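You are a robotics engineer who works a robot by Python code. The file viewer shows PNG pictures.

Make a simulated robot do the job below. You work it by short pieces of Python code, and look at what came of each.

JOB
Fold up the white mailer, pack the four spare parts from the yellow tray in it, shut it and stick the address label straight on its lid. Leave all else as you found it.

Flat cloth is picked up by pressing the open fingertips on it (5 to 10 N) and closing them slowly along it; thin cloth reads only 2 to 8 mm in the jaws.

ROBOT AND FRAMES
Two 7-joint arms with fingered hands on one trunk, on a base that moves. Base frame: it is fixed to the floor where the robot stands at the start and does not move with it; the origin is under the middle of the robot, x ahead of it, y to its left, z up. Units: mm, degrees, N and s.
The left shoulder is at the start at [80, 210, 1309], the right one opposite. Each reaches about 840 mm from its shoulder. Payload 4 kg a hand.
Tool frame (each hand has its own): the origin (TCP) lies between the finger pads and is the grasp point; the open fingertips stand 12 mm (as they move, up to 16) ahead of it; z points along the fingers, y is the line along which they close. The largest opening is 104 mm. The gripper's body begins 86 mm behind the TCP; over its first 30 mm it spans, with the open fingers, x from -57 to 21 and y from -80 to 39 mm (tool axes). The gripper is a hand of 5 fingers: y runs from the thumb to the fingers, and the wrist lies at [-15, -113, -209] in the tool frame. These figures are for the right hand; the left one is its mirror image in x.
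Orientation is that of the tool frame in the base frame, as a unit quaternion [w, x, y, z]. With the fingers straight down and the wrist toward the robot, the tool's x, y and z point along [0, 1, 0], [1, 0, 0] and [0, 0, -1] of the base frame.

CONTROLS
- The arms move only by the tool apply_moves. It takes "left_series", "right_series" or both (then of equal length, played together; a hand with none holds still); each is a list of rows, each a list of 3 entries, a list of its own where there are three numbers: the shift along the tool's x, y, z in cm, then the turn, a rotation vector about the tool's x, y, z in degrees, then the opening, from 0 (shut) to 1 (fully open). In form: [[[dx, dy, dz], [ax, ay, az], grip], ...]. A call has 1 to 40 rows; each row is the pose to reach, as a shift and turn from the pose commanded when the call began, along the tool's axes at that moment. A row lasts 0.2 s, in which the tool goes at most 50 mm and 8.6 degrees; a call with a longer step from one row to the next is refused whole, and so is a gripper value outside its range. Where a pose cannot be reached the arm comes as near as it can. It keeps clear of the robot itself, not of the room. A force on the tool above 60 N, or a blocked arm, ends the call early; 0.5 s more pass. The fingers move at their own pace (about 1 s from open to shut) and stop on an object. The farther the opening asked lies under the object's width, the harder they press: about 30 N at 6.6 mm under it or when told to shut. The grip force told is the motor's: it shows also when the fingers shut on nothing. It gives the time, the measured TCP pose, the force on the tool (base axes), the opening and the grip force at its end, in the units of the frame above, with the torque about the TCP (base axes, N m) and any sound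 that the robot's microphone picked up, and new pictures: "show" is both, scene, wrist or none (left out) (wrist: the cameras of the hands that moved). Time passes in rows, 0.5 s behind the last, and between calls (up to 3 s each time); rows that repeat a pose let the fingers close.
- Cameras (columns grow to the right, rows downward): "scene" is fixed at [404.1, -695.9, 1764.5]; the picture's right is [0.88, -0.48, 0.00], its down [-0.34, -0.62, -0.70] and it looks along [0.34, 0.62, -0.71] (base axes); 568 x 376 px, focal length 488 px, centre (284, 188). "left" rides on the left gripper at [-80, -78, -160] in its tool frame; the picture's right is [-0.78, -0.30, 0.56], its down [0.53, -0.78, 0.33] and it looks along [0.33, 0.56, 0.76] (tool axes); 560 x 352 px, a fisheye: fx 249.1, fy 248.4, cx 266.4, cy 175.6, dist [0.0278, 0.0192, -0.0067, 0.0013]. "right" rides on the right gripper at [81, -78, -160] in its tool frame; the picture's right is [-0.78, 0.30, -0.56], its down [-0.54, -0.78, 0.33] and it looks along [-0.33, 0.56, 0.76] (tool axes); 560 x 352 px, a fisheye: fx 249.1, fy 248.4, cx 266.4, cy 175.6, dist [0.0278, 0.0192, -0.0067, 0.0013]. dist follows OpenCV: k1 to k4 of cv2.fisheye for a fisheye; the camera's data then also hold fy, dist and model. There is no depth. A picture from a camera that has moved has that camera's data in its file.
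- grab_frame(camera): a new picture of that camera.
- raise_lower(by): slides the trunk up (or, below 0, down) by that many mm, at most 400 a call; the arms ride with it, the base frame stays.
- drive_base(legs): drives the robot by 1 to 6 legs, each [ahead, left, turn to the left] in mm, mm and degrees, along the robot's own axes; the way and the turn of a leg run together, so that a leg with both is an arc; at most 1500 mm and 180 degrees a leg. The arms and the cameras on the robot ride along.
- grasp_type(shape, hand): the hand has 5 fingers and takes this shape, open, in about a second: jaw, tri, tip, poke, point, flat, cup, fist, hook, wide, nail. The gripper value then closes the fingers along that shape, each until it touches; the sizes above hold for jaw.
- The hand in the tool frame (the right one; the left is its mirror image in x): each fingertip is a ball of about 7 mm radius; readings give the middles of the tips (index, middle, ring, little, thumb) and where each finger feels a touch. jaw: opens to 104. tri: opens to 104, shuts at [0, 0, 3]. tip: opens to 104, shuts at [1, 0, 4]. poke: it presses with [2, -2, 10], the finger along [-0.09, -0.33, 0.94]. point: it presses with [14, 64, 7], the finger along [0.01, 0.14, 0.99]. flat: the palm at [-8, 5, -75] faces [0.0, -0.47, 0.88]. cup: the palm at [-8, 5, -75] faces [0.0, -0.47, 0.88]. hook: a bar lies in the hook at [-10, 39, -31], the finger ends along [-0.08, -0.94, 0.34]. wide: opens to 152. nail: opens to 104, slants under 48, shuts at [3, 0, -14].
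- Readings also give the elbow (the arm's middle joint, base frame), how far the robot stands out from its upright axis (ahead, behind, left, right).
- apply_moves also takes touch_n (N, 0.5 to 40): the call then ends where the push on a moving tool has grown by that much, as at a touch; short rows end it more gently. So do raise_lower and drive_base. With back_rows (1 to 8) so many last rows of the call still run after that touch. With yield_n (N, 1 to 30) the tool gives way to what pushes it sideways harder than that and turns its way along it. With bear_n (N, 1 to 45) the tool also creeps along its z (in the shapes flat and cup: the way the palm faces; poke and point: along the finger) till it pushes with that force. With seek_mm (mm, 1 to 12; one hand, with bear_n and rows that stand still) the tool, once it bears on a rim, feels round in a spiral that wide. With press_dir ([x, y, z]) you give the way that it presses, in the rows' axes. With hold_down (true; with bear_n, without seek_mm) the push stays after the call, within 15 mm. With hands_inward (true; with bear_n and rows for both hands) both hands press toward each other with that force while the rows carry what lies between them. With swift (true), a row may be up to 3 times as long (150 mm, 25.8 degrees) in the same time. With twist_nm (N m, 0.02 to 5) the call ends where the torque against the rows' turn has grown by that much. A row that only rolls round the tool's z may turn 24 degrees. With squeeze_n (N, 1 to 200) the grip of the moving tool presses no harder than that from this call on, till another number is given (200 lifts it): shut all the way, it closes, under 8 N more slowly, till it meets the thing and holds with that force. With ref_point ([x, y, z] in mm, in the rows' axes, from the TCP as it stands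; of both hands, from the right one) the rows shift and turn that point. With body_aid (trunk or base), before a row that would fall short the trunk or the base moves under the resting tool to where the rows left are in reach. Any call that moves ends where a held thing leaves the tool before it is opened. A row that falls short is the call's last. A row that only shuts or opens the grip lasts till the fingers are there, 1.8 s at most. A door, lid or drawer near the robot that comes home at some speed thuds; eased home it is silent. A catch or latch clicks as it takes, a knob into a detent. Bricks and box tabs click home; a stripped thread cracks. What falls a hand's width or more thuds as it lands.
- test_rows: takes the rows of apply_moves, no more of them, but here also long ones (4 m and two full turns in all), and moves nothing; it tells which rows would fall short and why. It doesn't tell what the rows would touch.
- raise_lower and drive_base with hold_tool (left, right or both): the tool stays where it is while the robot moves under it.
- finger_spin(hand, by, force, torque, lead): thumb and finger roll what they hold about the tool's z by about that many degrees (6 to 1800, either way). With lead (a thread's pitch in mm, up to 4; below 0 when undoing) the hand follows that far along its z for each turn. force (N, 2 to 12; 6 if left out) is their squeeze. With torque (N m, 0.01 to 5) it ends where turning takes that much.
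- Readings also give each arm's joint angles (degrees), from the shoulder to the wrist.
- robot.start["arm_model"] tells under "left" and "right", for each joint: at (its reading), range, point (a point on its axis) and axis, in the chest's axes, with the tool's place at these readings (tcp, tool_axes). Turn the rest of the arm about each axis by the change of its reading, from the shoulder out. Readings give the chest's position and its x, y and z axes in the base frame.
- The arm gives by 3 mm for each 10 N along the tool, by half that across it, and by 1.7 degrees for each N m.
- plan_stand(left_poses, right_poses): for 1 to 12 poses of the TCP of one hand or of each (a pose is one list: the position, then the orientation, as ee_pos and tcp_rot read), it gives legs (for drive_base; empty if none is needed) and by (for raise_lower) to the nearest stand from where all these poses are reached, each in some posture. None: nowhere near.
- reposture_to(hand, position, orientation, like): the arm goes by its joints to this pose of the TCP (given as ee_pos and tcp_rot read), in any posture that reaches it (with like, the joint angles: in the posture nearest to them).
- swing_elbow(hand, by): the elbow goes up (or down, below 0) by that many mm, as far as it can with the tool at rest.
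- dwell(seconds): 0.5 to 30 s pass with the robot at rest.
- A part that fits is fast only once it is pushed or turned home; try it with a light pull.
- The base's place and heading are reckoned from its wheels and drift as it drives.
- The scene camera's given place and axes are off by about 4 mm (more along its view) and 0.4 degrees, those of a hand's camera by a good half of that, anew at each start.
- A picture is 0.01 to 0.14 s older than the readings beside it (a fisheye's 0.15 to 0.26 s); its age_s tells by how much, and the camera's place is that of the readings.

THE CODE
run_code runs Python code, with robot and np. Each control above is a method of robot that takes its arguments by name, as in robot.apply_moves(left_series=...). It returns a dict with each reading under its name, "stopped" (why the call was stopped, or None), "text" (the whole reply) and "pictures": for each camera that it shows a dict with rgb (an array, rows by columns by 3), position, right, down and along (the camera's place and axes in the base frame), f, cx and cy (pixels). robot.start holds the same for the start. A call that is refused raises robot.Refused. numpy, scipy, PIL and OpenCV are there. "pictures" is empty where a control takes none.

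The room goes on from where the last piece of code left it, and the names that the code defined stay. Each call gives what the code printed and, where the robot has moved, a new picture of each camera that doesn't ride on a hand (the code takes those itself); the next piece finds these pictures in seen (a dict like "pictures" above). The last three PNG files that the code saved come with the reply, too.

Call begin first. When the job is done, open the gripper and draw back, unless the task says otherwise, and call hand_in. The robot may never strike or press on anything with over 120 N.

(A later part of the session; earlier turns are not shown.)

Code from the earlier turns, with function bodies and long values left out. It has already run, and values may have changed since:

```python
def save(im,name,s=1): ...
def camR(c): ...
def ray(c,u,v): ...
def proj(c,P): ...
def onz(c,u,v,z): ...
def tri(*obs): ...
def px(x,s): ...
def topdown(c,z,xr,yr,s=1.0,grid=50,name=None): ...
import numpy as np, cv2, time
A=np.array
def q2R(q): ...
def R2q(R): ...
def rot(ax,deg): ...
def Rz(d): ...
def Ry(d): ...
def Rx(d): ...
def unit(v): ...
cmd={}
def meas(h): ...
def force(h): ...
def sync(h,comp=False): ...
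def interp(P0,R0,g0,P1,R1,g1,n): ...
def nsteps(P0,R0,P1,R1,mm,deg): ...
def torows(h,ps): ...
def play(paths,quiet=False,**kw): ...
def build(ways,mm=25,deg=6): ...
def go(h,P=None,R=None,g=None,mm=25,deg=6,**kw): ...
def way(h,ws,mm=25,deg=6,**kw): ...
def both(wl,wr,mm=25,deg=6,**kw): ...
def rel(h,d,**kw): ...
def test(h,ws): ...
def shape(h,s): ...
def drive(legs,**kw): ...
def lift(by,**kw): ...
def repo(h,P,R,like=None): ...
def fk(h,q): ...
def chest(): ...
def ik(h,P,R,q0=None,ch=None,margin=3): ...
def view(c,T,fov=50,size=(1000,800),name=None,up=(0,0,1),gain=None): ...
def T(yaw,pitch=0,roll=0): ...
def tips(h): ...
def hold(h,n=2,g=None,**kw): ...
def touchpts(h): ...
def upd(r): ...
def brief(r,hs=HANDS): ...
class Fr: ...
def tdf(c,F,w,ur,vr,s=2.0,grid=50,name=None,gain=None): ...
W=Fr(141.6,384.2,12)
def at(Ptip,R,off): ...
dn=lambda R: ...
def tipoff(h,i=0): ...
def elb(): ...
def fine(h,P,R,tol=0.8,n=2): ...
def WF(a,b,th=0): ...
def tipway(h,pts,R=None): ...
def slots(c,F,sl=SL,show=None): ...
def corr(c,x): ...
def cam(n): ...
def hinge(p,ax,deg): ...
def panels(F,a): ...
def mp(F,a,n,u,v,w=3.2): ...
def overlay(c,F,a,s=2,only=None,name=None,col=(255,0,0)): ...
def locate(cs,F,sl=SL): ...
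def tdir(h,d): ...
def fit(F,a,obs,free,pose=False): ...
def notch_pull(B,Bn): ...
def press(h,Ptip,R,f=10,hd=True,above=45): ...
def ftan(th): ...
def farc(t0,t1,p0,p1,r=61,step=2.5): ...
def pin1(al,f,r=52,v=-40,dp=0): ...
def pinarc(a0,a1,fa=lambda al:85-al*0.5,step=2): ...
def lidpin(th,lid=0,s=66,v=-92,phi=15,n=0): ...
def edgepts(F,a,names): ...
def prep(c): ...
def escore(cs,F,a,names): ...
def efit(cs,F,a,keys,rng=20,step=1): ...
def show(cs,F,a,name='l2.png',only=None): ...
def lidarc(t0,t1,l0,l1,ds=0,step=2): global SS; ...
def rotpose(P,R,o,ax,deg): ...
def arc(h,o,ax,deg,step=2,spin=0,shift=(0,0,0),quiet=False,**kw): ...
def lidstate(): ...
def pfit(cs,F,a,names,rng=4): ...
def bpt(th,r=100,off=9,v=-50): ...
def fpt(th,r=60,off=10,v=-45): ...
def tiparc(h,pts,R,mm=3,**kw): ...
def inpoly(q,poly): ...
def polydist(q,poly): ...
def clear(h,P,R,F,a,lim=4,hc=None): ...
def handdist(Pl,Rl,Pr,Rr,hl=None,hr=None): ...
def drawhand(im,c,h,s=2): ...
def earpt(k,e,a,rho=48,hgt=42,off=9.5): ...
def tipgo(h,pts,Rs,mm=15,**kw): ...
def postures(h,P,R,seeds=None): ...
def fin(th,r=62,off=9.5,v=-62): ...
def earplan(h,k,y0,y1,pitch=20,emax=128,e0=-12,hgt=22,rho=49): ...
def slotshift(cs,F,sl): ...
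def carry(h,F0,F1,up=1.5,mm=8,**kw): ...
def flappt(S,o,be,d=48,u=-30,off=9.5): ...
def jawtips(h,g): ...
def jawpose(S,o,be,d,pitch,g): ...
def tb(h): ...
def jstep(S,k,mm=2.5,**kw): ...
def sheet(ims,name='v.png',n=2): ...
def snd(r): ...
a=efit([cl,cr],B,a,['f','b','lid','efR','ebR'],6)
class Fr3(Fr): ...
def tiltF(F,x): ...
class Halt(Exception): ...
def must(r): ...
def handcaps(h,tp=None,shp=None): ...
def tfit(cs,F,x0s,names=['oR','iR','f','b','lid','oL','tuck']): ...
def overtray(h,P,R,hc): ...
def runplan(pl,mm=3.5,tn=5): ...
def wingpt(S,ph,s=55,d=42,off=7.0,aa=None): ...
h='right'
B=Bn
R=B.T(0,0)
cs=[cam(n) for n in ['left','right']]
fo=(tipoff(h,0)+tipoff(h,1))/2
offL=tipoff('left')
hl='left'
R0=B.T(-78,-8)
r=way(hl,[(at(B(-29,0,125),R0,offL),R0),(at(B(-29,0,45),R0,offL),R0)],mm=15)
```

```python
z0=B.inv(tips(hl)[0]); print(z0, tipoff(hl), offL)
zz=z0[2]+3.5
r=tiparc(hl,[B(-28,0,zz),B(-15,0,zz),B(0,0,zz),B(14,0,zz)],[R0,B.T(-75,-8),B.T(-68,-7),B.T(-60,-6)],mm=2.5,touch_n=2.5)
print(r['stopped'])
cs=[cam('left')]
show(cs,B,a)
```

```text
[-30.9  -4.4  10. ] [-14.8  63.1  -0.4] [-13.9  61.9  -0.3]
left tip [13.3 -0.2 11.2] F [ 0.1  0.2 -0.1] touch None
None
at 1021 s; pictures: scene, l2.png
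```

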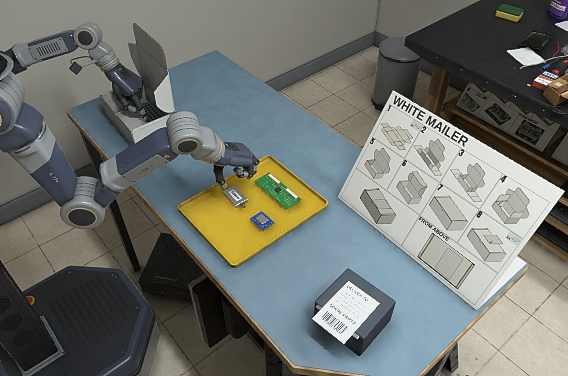

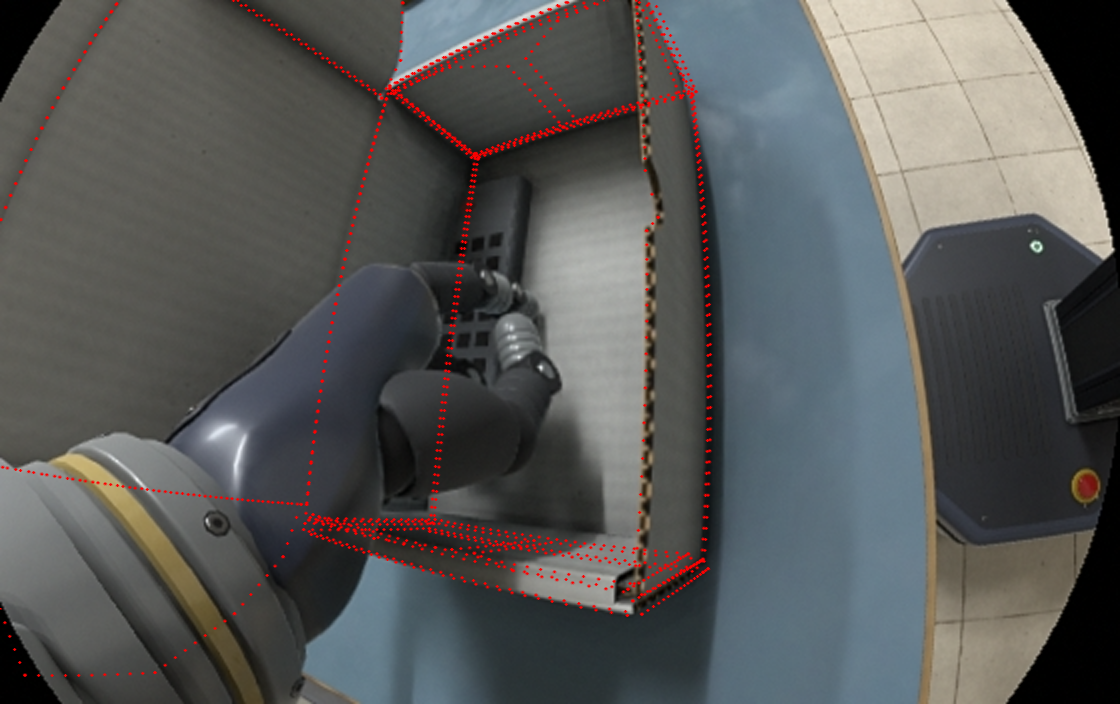

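```python
r=tiparc(hl,[B(5,0,18),B(0,0,60),B(-15,0,130)],[B.T(-62,-6)]*3,mm=12)
r=go(hl,B(-70,270,190),B.T(-60,15),mm=25); must(r)
def pick(P2,yaw,g0,zfloor=16.8,sq=15):
    h='right'; R=W.T(yaw,0)
    r=go(h,W(P2[0],P2[1],60),R,g=g0,mm=20); must(r)
    fine(h,W(P2[0],P2[1],34),R)
    r=go(h,cmd[h][0]+A([0,0,-22.]),cmd[h][1],mm=1.5,touch_n=2.0)
    m=W.inv(meas(h)[0]); print('touch at',m.round(1))
    return m
m=pick((500.3,-379),-4.5,.5)
c1=cam('right'); save(c1['rgb'],'l.png',2)
```

```text
left tip [-14.1   1.8 127.5] F [-0.1 -0.2  0. ] touch None
t=1026.8  | L P[483.9, 794.5, 1040.0] F[0.4, 0.1, -0.1] op0.2 gf0.0
t=1027.4  | R P[709.2, 116.0, 910.7] F[-0.2, -0.8, -0.4] op50.6 gf0.1
t=1032.4 STOP:stopped in row 15 (right hand): the force on the tool changed by as much as was asked; the commanded pose now  | R P[711.2, 117.7, 865.4] F[-0.4, 0.4, 1.4] op52.1 gf0.1 touch[[744.3, 133.6, 852.6], None, None, None, None]
touch at [ 501.7 -379.1   15.4]
at 1032 s; pictures: scene, l.png
```

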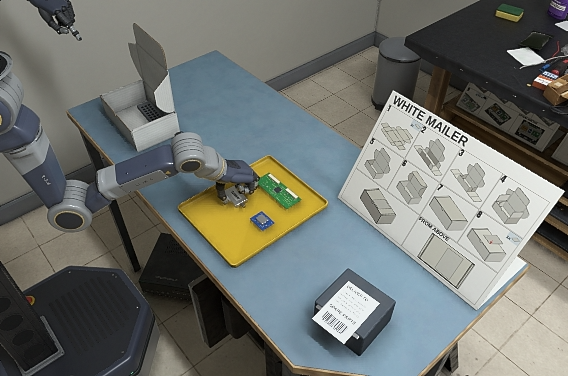

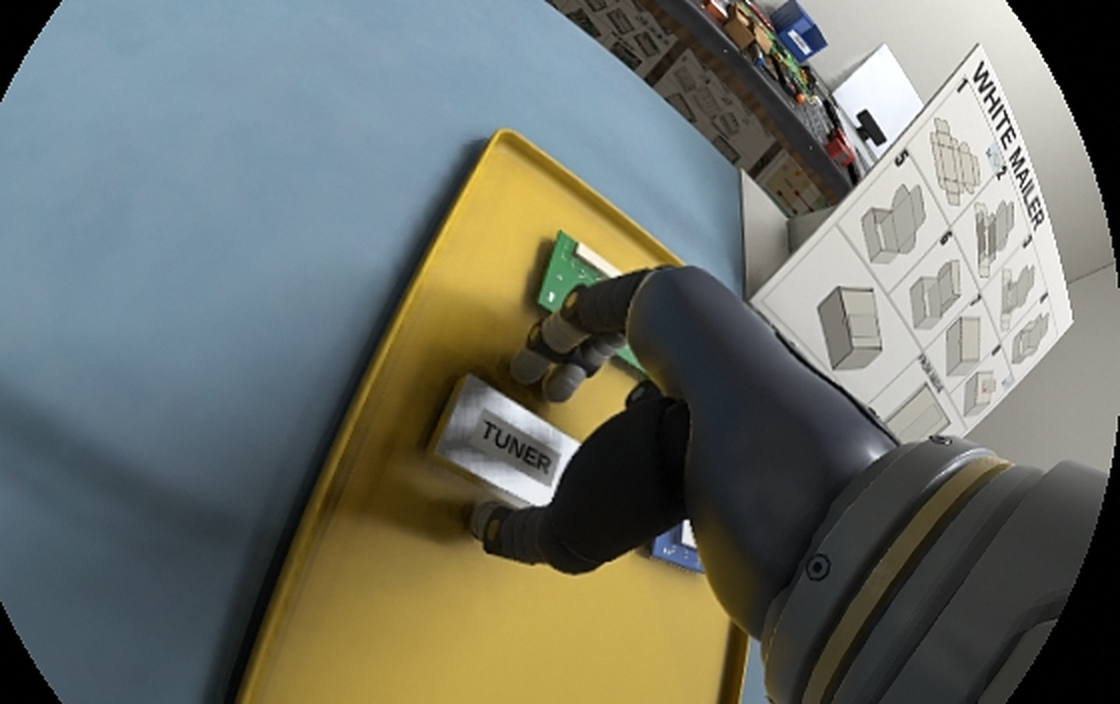

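```python
def grab(P2,m,sq=15,up=1.2):
    h='right'
    d=A([P2[0]-m[0],0,up])
    r=go(h,cmd[h][0]+W.R@d,cmd[h][1],mm=2)
    r=hold(h,5,g=0.0,squeeze_n=sq)
    r=hold(h,2,g=0.0)
    zg=W.inv(meas(h)[0]); print(zg, [None if t is None else W.inv(A(t)).round(1) for t in (touchpts(h) or [])])
    r=go(h,cmd[h][0]+A([0,0,10.]),cmd[h][1],mm=3); must(r)
    r=go(h,cmd[h][0]+A([0,0,40.]),cmd[h][1],mm=8); must(r)
    r=hold(h,4)
    return zg
zg=grab((499.5,-379),m)
c1=cam('right'); save(c1['rgb'],'l.png',2)
for u_,pit in [(-14,0),(-14,-4),(-11,-3),(-9,0)]:
    print(u_,pit,clear(h,B(u_,40,16),B.T(0,pit),B,a,lim=8))
```

```text
t=1033.3  | R P[709.5, 117.6, 865.5] F[-0.1, 0.0, -1.2] op51.9 gf0.1
t=1035.3  | R P[709.5, 117.5, 865.6] F[-0.1, 0.1, 0.5] op31.0 gf15.2 touch[[724.7, 128.3, 861.1], [726.9, 111.2, 861.1], None, None, [690.8, 115.1, 862.2]]
    left_mean force: [-0.04, -0.03, -0.17]
    right_mean force: [0.09, -0.13, 0.09]
t=1035.9  | R P[709.6, 117.5, 865.6] F[0.4, 0.9, -0.6] op31.0 gf15.4 touch[[725.4, 128.9, 861.2], [727.9, 112.1, 861.8], None, None, [690.3, 115.4, 862.9]]
    left_mean force: [-0.22, 0.21, -0.21]
    right_mean force: [-0.24, 0.02, 0.11]
[ 500.1 -379.    15.6] [array([ 518. , -371.1,   11.2]), array([ 516.9, -388.1,   11.8]), None, None, array([ 480.8, -377. ,   12.9])]
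t=1037.1  | R P[708.9, 116.3, 876.2] F[0.6, -0.6, -0.6] op31.0 gf15.7 touch[[724.4, 127.5, 872.5], [727.1, 110.5, 871.4], None, None, [689.5, 113.2, 873.4]]
t=1038.7  | R P[710.8, 118.0, 917.7] F[0.0, 0.6, -0.2] op31.0 gf15.2 touch[[726.5, 129.5, 913.7], [728.8, 112.1, 913.7], None, None, [691.7, 114.9, 914.6]]
t=1039.6  | R P[710.7, 118.0, 917.5] F[-0.2, -0.4, 0.3] op31.0 gf14.7 touch[[726.9, 129.0, 913.0], [728.3, 112.1, 913.4], None, None, [691.6, 115.1, 914.8]]
    left_mean force: [-0.22, 0.29, 0.02]
    right_mean force: [0.06, 0.09, -0.53]
-14 0 {'base:f02': 1, 'base:f12': 2, 'base:t2': 1, 'f:t0': -5, 'f:t1': 1, 'table:f02': 4, 'table:f12': 5, 'table:t2': 5}
-14 -4 {'base:f02': -1, 'base:f12': 0, 'base:t2': 3, 'f:t0': -1, 'f:t1': 5, 'table:f02': 3, 'table:f12': 3, 'table:t2': 6}
-11 -3 {'base:f02': 0, 'base:f12': 0, 'base:t2': 3, 'f:t0': 1, 'f:t1': 7, 'table:f02': 3, 'table:f12': 4, 'table:t2': 6}
-9 0 {'base:f02': 1, 'base:f12': 2, 'base:t2': 1, 'f:t0': 0, 'f:t1': 6, 'table:f02': 4, 'table:f12': 5, 'table:t2': 5}
at 1040 s; pictures: scene, l.png
```

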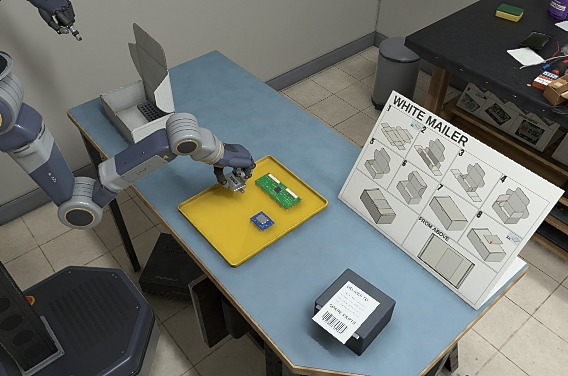

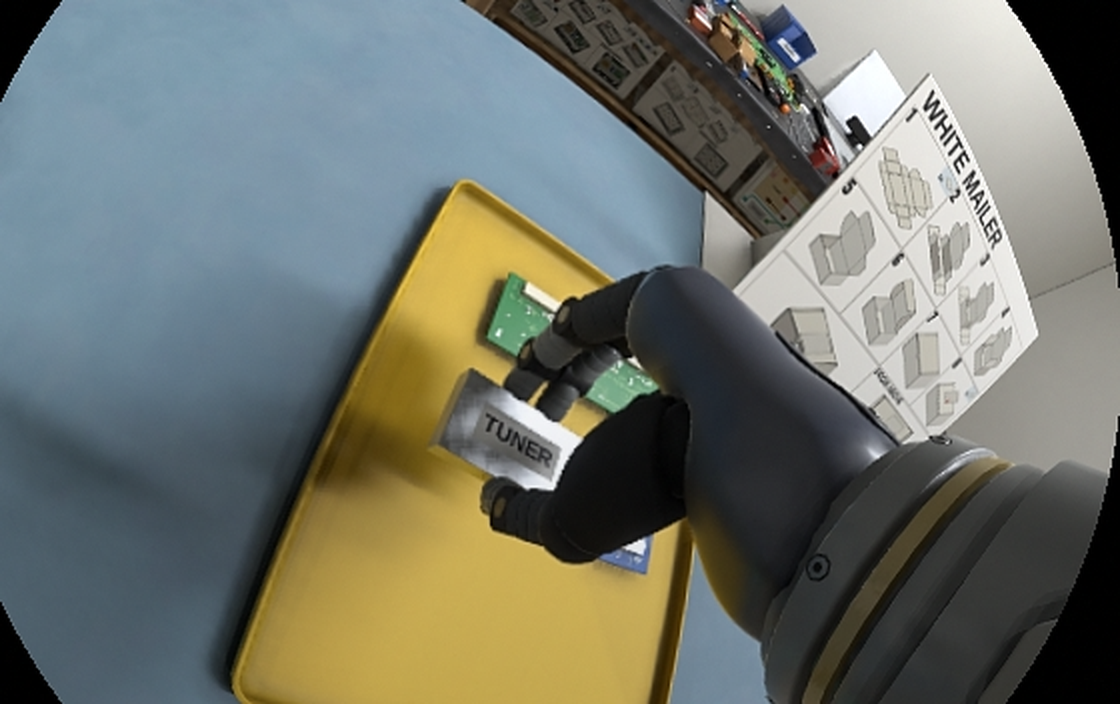

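```python
def place(u_,v_,z_,pit,gopen,Rfrom,zs=12):
    h='right'; R=B.T(0,0); Rp=B.T(0,pit)
    P=cmd[h][0].copy(); P[2]=985
    r=way(h,[(P,Rfrom),(B(-60,-200,140),R),(B(-60,v_,140),R),(B(u_+2,v_,110),Rp)],mm=20,deg=4); must(r)
    r=go(h,B(u_+2,v_,z_+zs+14),Rp,mm=8,touch_n=3); must(r)
    fine(h,B(u_,v_,z_+zs),Rp)
    r=go(h,cmd[h][0]+A([0,0,-zs-5.]),cmd[h][1],mm=1.5,touch_n=2.0); print(B.inv(meas(h)[0]), [None if t is None else B.inv(A(t)).round(1) for t in (touchpts(h) or [])])
    return r
r=place(-11,42,15,-3,.39,W.T(-4.5,0))
cs=[cam(n) for n in ['left','right']]
show(cs,B,a)
```

```text
t=1046.6  | R P[576.8, 573.0, 961.8] F[0.6, 0.0, 0.1] op30.1 gf14.7 touch[[591.9, 584.1, 957.2], [595.3, 566.7, 956.9], None, None, [558.6, 569.9, 959.9]]
t=1049.9  | R P[575.5, 575.4, 891.2] F[0.2, -0.7, -0.3] op29.2 gf15.1 touch[[591.0, 585.4, 886.1], [593.6, 568.7, 886.0], None, None, [555.8, 572.9, 889.2]]
t=1052.5 STOP:stopped in row 6 (right hand): the force on the tool changed by as much as was asked; the commanded pose now l | R P[575.5, 573.6, 874.7] F[-0.6, -0.1, -0.6] op29.2 gf15.3 touch[[589.9, 583.8, 870.1], [593.6, 567.3, 870.7], None, None, [556.0, 570.7, 872.7]]
[-7.8 41.1 24.7] [array([ 7.9, 49.2, 20.1]), array([ 9.3, 32.3, 20.7]), None, None, array([-27.5,  41. ,  22.7])]
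at 1053 s; pictures: scene, l2.png
```

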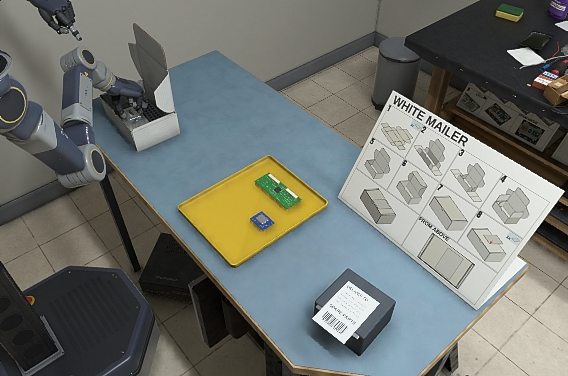

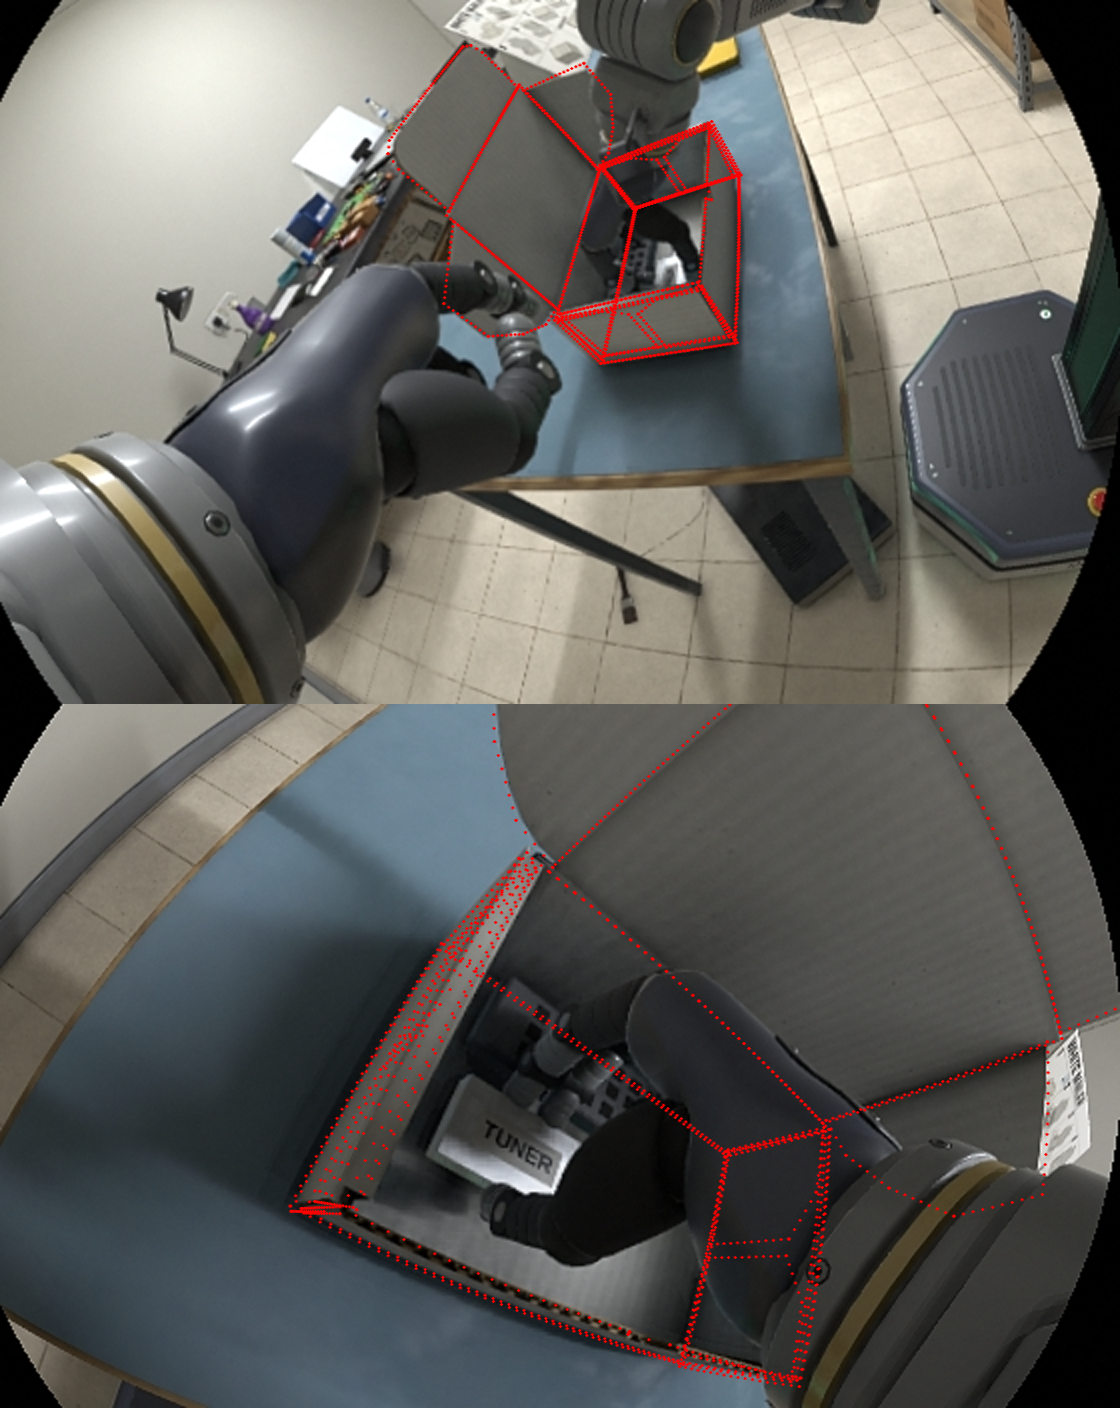

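```python
r=go(h,cmd[h][0]+B.R@A([-6,0,2]),cmd[h][1],mm=1.5,touch_n=2.5)
r=go(h,cmd[h][0]+A([0,0,-16.]),cmd[h][1],mm=1.2,touch_n=2.0); print(B.inv(meas(h)[0]), [None if t is None else B.inv(A(t)).round(1) for t in (touchpts(h) or [])])
c1=cam('right'); save(c1['rgb'],'l.png',2)
```

```text
t=1053.9  | R P[569.4, 571.8, 875.2] F[-1.2, -0.1, -0.4] op29.1 gf15.4 touch[[583.6, 581.6, 870.1], [586.1, 565.1, 871.0], None, None, [549.7, 568.7, 873.3]]
t=1056.0 STOP:stopped in row 8 (right hand): the force on the tool changed by as much as was asked; the commanded pose now l | R P[570.1, 573.8, 869.9] F[0.1, 0.4, 0.5] op29.1 gf15.1 touch[[584.6, 584.4, 864.9], [586.8, 566.8, 865.8], None, None, [549.7, 570.2, 868.1]]
[-13.1  42.1  19.9] [array([ 2.8, 50.5, 14.9]), array([ 2.5, 32.8, 15.8]), None, None, array([-33.8,  41.4,  18.1])]
at 1056 s; pictures: scene, l.png
```

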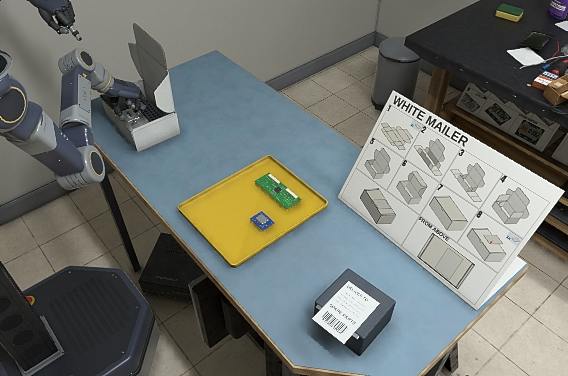

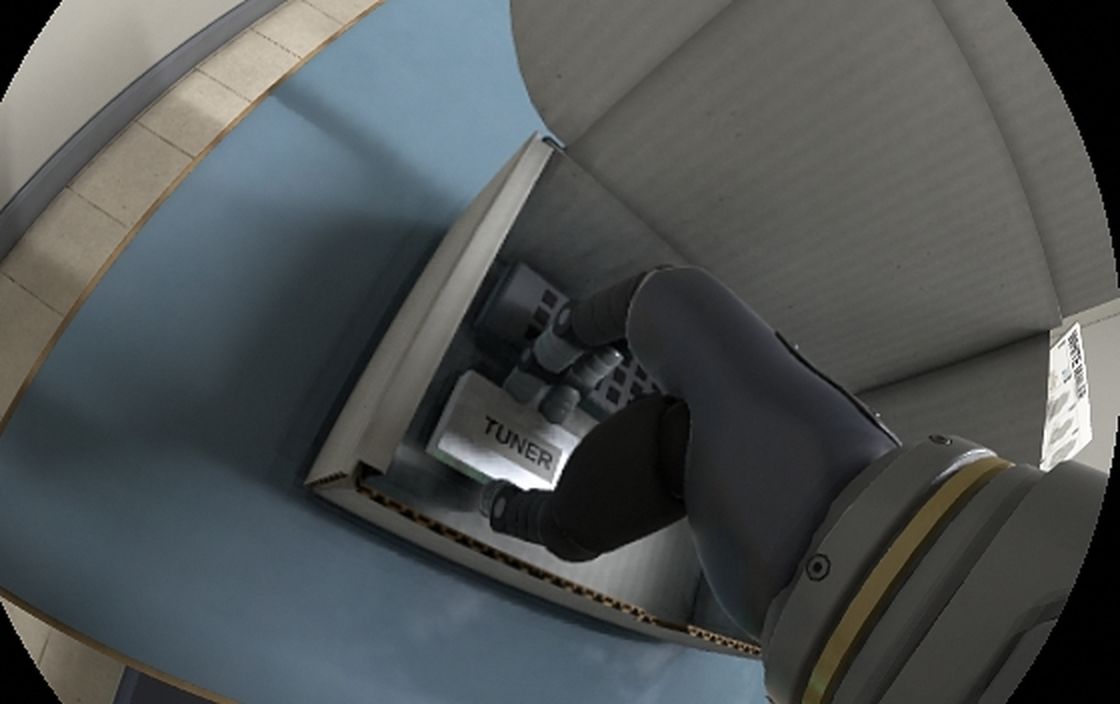

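```python
r=go(h,cmd[h][0]+B.R@A([-3.5,0,1]),cmd[h][1],mm=1.5,touch_n=2.5)
r=go(h,cmd[h][0]+A([0,0,-8.]),cmd[h][1],mm=1.0,touch_n=2.0); print(B.inv(meas(h)[0]), [None if t is None else B.inv(A(t)).round(1) for t in (touchpts(h) or [])])
r=hold(h,3,g=.385)
r=go(h,cmd[h][0]+A([0,0,12.]),cmd[h][1],mm=2.5)
r=go(h,cmd[h][0]+B.R@A([8,0,50.]),cmd[h][1],mm=8)
c1=cam('right'); save(c1['rgb'],'l.png',2)
```

```text
t=1057.0  | R P[565.7, 572.4, 871.3] F[0.6, -0.2, -0.2] op29.1 gf15.0 touch[[581.1, 582.6, 866.2], [582.8, 565.2, 867.7], None, None, [546.1, 569.9, 869.6]]
t=1058.6 STOP:stopped in row 5 (right hand): the force on the tool changed by as much as was asked; the commanded pose now l | R P[567.4, 571.7, 868.0] F[-0.7, -1.3, -0.3] op29.0 gf14.9 touch[[583.6, 582.3, 863.7], [585.6, 565.2, 862.6], None, None, [548.3, 569.5, 865.9]]
[-16.   40.4  18. ] [array([ 1.5, 48.6, 13.7]), array([ 1.1, 31.4, 12.6]), None, None, array([-35.3,  40.9,  15.9])]
t=1060.3  | R P[565.6, 572.3, 870.5] F[1.2, 0.8, 1.5] op42.1 gf0.0 touch[None, [607.8, 569.3, 867.3], None, None, [515.3, 566.6, 924.2]]
    left_mean force: [0.02, 0.21, 0.13]
    right_mean force: [0.4, -0.03, 0.78]
t=1061.8  | R P[566.8, 570.9, 880.8] F[-0.7, 0.0, 0.2] op38.5 gf0.0
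t=1063.6  | R P[572.5, 572.8, 932.1] F[-0.6, -0.5, -0.7] op38.4 gf0.1
at 1064 s; pictures: scene, l.png
```

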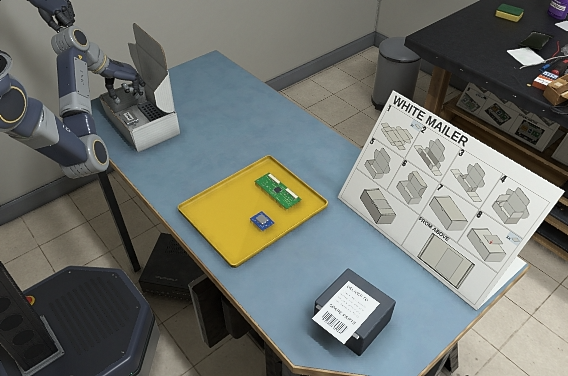

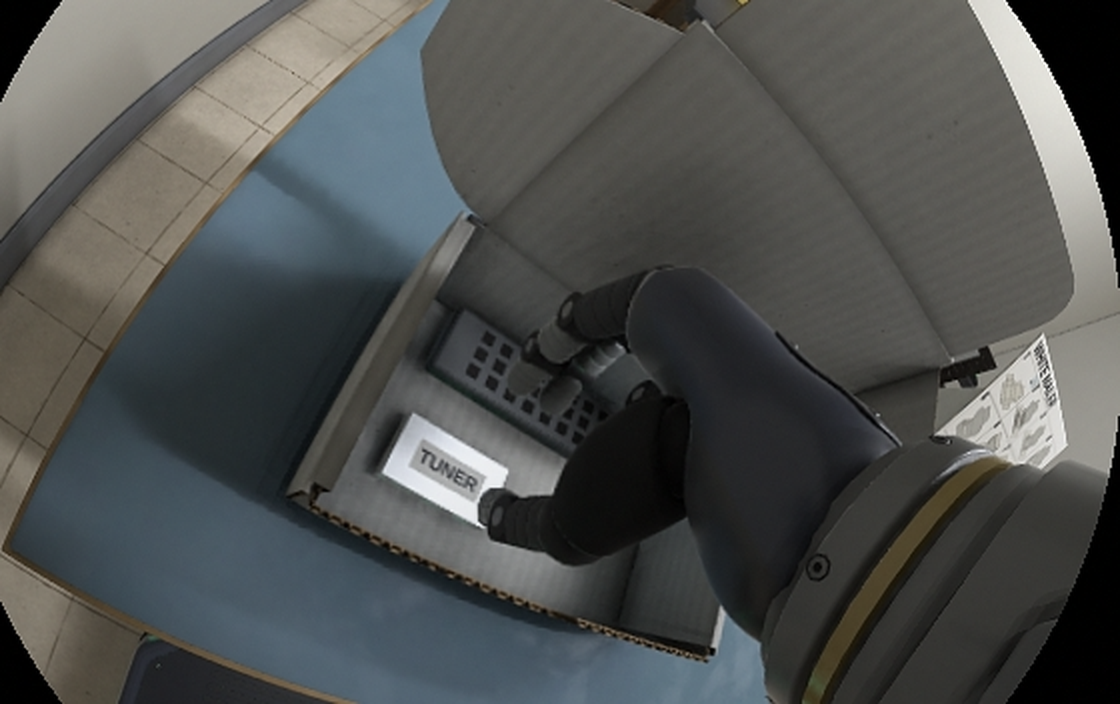

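```python
R=B.T(0,0)
r=way(h,[(B(-10,30,125),R),(B(-60,0,140),R),(B(-60,-220,140),R),(W(480,-470,110),W.T(0,0))],mm=22); must(r)
m=pick((500,-488),0,.52)
c1=cam('right'); save(c1['rgb'],'l.png',2)
```

```text
t=1070.9  | R P[704.2, 23.8, 957.1] F[-0.4, 0.9, -0.7] op38.4 gf0.0
t=1072.1  | R P[730.8, 8.1, 907.4] F[-0.7, -0.3, 0.5] op52.1 gf0.1
t=1077.0 STOP:stopped in row 15 (right hand): the force on the tool changed by as much as was asked; the commanded pose now  | R P[729.9, 12.1, 866.0] F[-0.9, 0.1, 1.6] op52.3 gf0.0 touch[None, [766.4, 8.0, 854.0], None, None, None]
touch at [ 498.1 -486.3   16. ]
at 1077 s; pictures: scene, l.png
```

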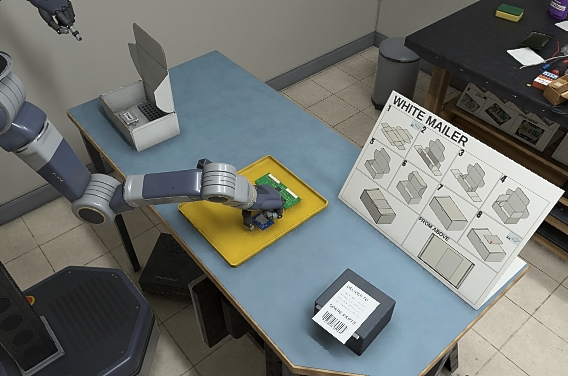

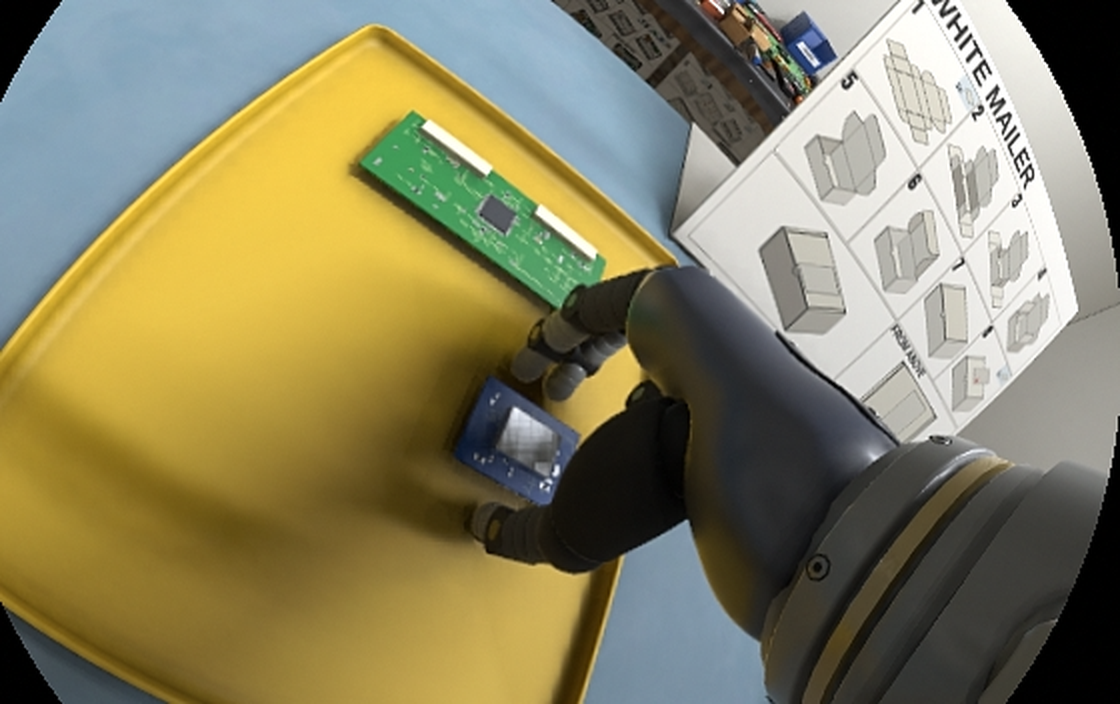

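```python
r=go(h,cmd[h][0]+W.R@A([1.5,-1,0]),W.T(0,1),mm=1.5)
r=hold(h,3,bear_n=2)
r=hold(h,6,g=0.0,squeeze_n=10,bear_n=2)
r=hold(h,2,g=0.0)
sync(h)
zg=W.inv(meas(h)[0]); print(zg, [None if t is None else W.inv(A(t)).round(1) for t in (touchpts(h) or [])])
r=go(h,cmd[h][0]+A([0,0,12.]),cmd[h][1],g=0.0,mm=3)
r=hold(h,3)
c1=cam('right'); save(c1['rgb'],'l.png',2)
```

```text
t=1077.6  | R P[731.8, 12.4, 867.5] F[-1.1, -0.7, 0.8] op53.2 gf0.0 touch[None, None, None, None, [691.9, 7.7, 854.6]]
t=1078.5  | R P[731.7, 12.2, 865.9] F[0.0, 0.3, 1.0] op54.1 gf0.0 touch[None, [767.2, 6.1, 853.9], None, None, [693.2, 7.2, 854.7]]
    left_mean force: [-0.03, -0.1, 0.33]
    right_mean force: [-0.14, -0.63, 1.64]
t=1080.2  | R P[732.4, 12.4, 866.2] F[-1.1, 0.1, 0.9] op30.1 gf9.8 touch[[744.5, 24.8, 862.5], [748.6, 6.9, 862.3], None, None, [707.7, 7.5, 861.2]]
    left_mean force: [-0.1, 0.14, -0.04]
    right_mean force: [-1.6, -0.19, 2.68]
t=1081.0  | R P[732.5, 12.3, 866.3] F[-1.0, -0.4, 1.1] op29.5 gf9.8 touch[[744.9, 23.0, 862.3], [748.7, 7.5, 862.4], None, None, [708.7, 7.5, 861.2]]
    left_mean force: [0.32, -0.12, -0.03]
    right_mean force: [-0.61, -0.16, 0.89]
[ 500.7 -486.6   16.3] [array([ 515. , -478.7,   12.3]), array([ 515.5, -494.7,   12.4]), None, None, array([ 476.4, -486.4,   11.2])]
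t=1082.4  | R P[732.1, 11.2, 878.1] F[0.1, 0.2, -0.3] op29.5 gf10.3 touch[[744.5, 22.0, 873.5], [748.8, 6.0, 874.7], None, None, [708.8, 6.3, 874.3]]
t=1083.1  | R P[732.1, 11.1, 878.0] F[-0.4, -0.1, 1.1] op29.5 gf9.3 touch[[744.5, 22.1, 874.8], [748.9, 5.9, 874.5], None, None, [708.1, 6.6, 874.5]]
    left_mean force: [-0.2, 0.2, 0.12]
    right_mean force: [-0.01, -0.16, -0.32]
at 1083 s; pictures: scene, l.png
```

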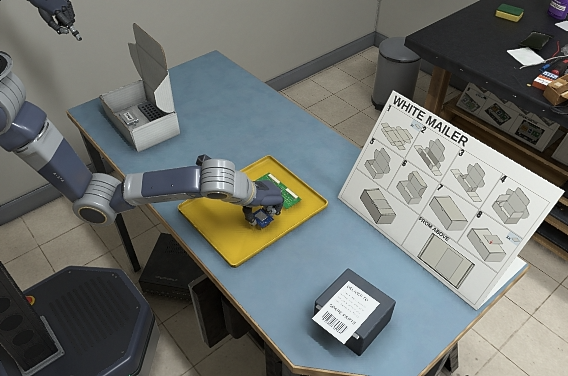

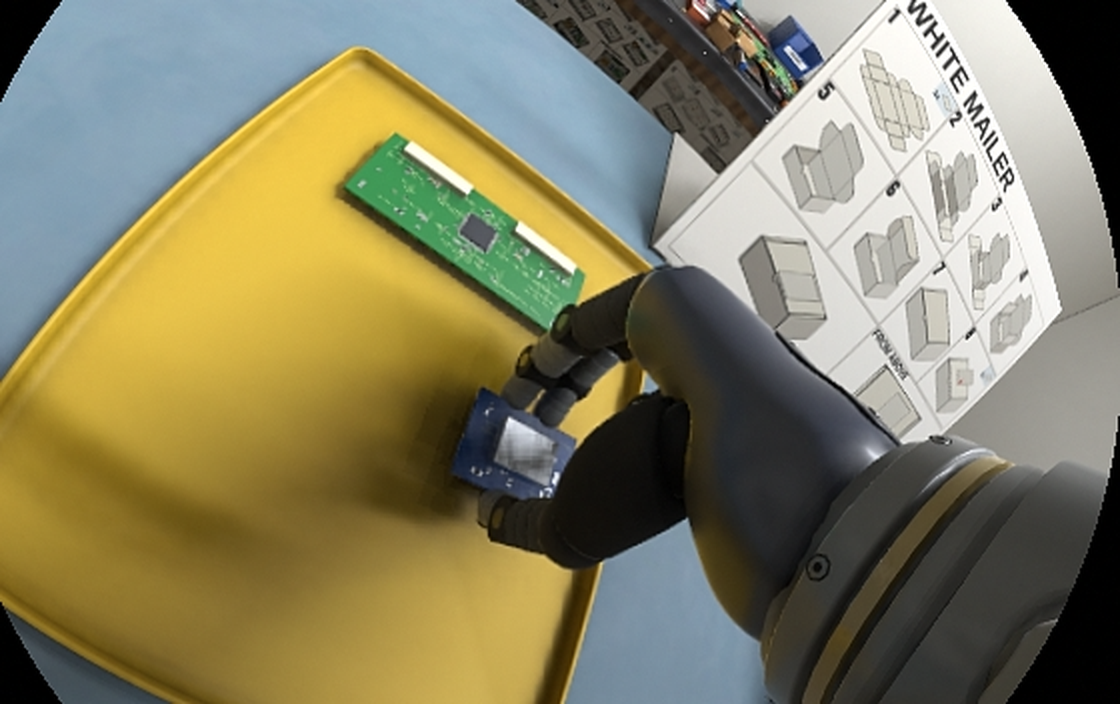

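```python
r=go(h,cmd[h][0]+A([0,0,40.]),cmd[h][1],mm=8); must(r)
r=place(-14,-40,16,-2,.39,W.T(0,0))
cs=[cam(n) for n in ['left','right']]
show(cs,B,a)
```

```text
t=1084.5  | R P[732.7, 11.1, 919.1] F[-0.4, 0.8, 0.3] op29.5 gf9.9 touch[[745.1, 22.0, 915.6], [748.9, 5.7, 914.5], None, None, [708.8, 5.8, 915.6]]
t=1092.4  | R P[579.6, 490.7, 957.9] F[0.0, 0.2, -1.0] op30.7 gf9.7 touch[[591.9, 501.9, 952.5], [595.5, 483.4, 953.7], None, None, [556.0, 486.9, 955.3]]
t=1095.5  | R P[582.2, 492.2, 890.3] F[0.1, -0.3, 0.1] op30.2 gf9.9 touch[[594.4, 502.3, 885.6], [598.1, 485.7, 885.3], None, None, [558.6, 487.8, 887.6]]
t=1099.1 STOP:stopped in row 11 (right hand): the force on the tool changed by as much as was asked; the commanded pose now  | R P[579.6, 492.5, 865.5] F[-0.8, 0.2, 1.4] op30.2 gf10.1 touch[[593.5, 502.3, 859.5], [594.4, 485.3, 861.5], None, None, [556.2, 488.2, 862.7]]
[-15.2 -39.8  15.5] [array([ -0. , -32. ,   9.5]), array([ -1.5, -49. ,  11.5]), None, None, array([-38.9, -40.7,  12.7])]
at 1099 s; pictures: scene, l2.png
```

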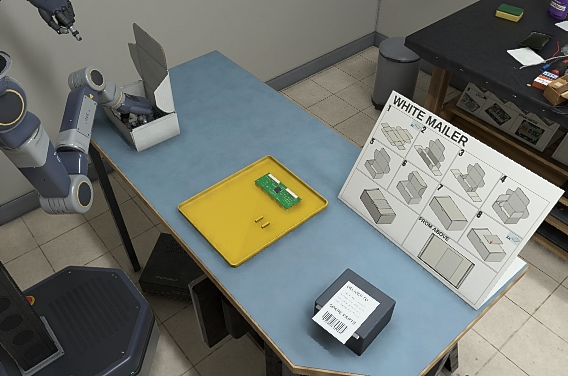

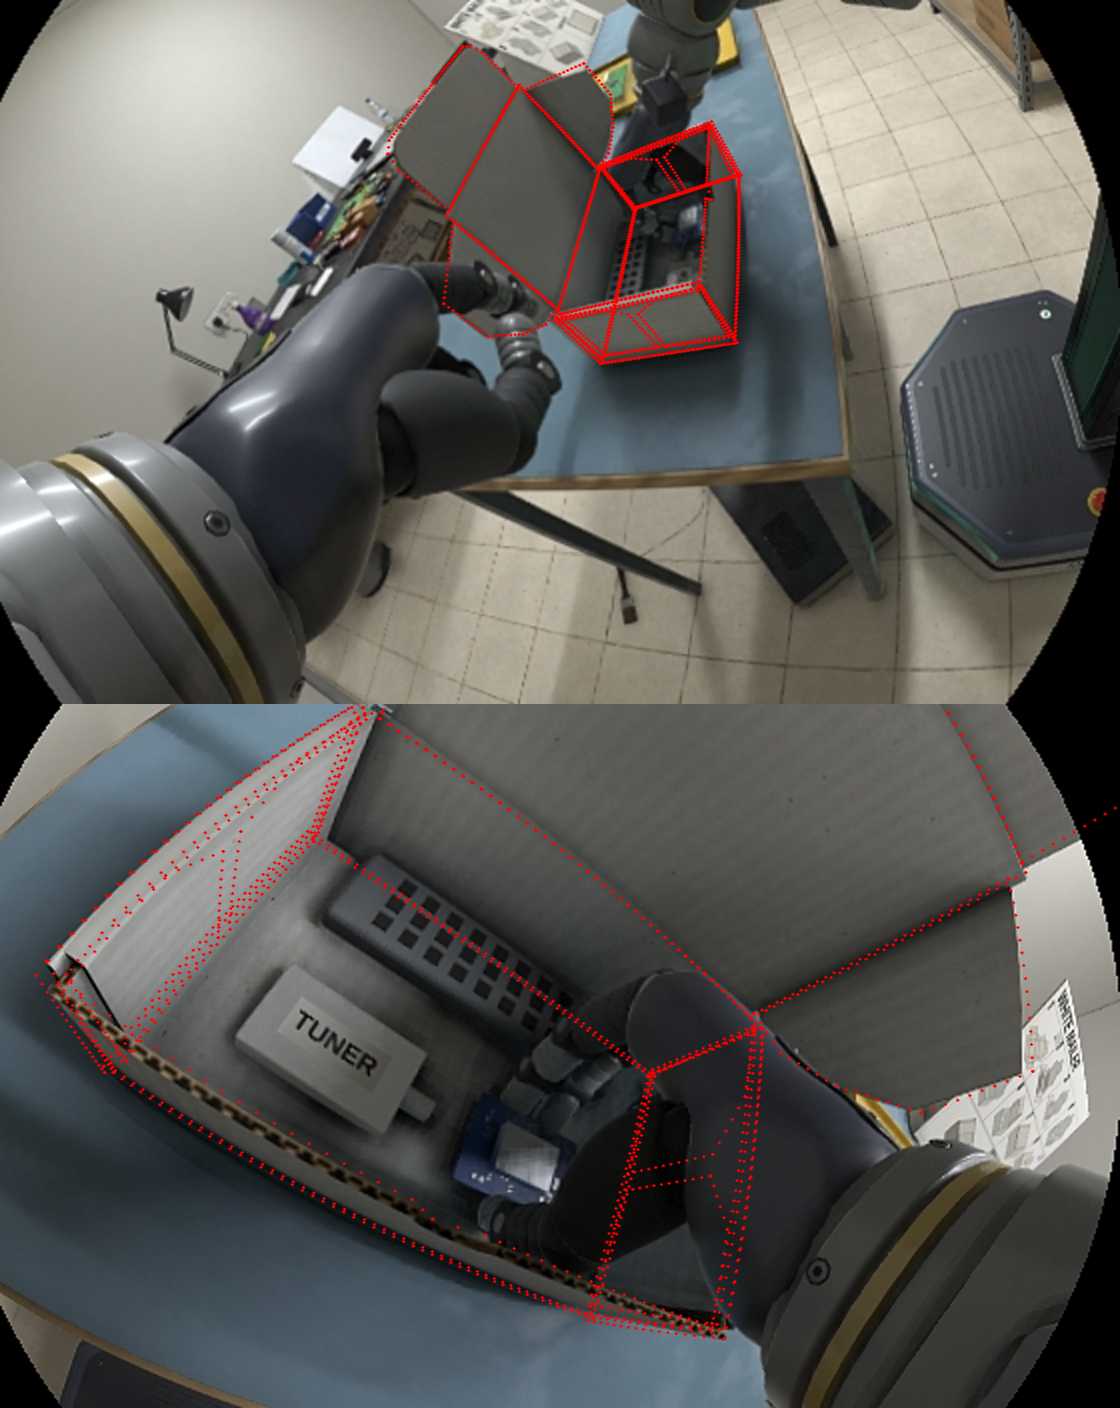

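```python
r=hold(h,3,g=.40)
r=go(h,cmd[h][0]+A([0,0,12.]),cmd[h][1],mm=2.5)
r=go(h,cmd[h][0]+B.R@A([8,0,50.]),cmd[h][1],mm=8)
c0=cam('right')
R=B.T(0,0)
r=way(h,[(B(-10,-30,125),R),(B(-60,-30,140),R),(B(-60,-220,140),R),(W(480,-470,110),W.T(0,0)),(W(520,-540,60),W.T(0,0))],mm=22); must(r)
c1=cam('right'); save(np.vstack([c0['rgb'],c1['rgb']]),'l2.png',2)
view(c1,W(530,-470,5),fov=50,size=(1000,800),name='v.png')
```

```text
t=1101.0  | R P[579.6, 491.8, 866.8] F[-2.8, -0.6, 2.7] op40.2 gf0.0 touch[[602.7, 507.1, 854.0], [624.1, 488.9, 868.4], None, None, [530.6, 484.2, 886.4]]
    left_mean force: [-0.37, -0.05, 0.2]
    right_mean force: [-1.49, -0.5, 1.92]
t=1102.5  | R P[580.3, 490.6, 877.4] F[0.8, 0.7, 0.4] op45.2 gf0.1
t=1104.4  | R P[588.4, 493.2, 926.1] F[0.3, -0.2, -0.9] op41.6 gf0.1
t=1112.4  | R P[762.0, -37.7, 911.6] F[0.0, -0.3, 0.0] op41.6 gf0.1
at 1112 s; pictures: scene, l2.png, v.png
```

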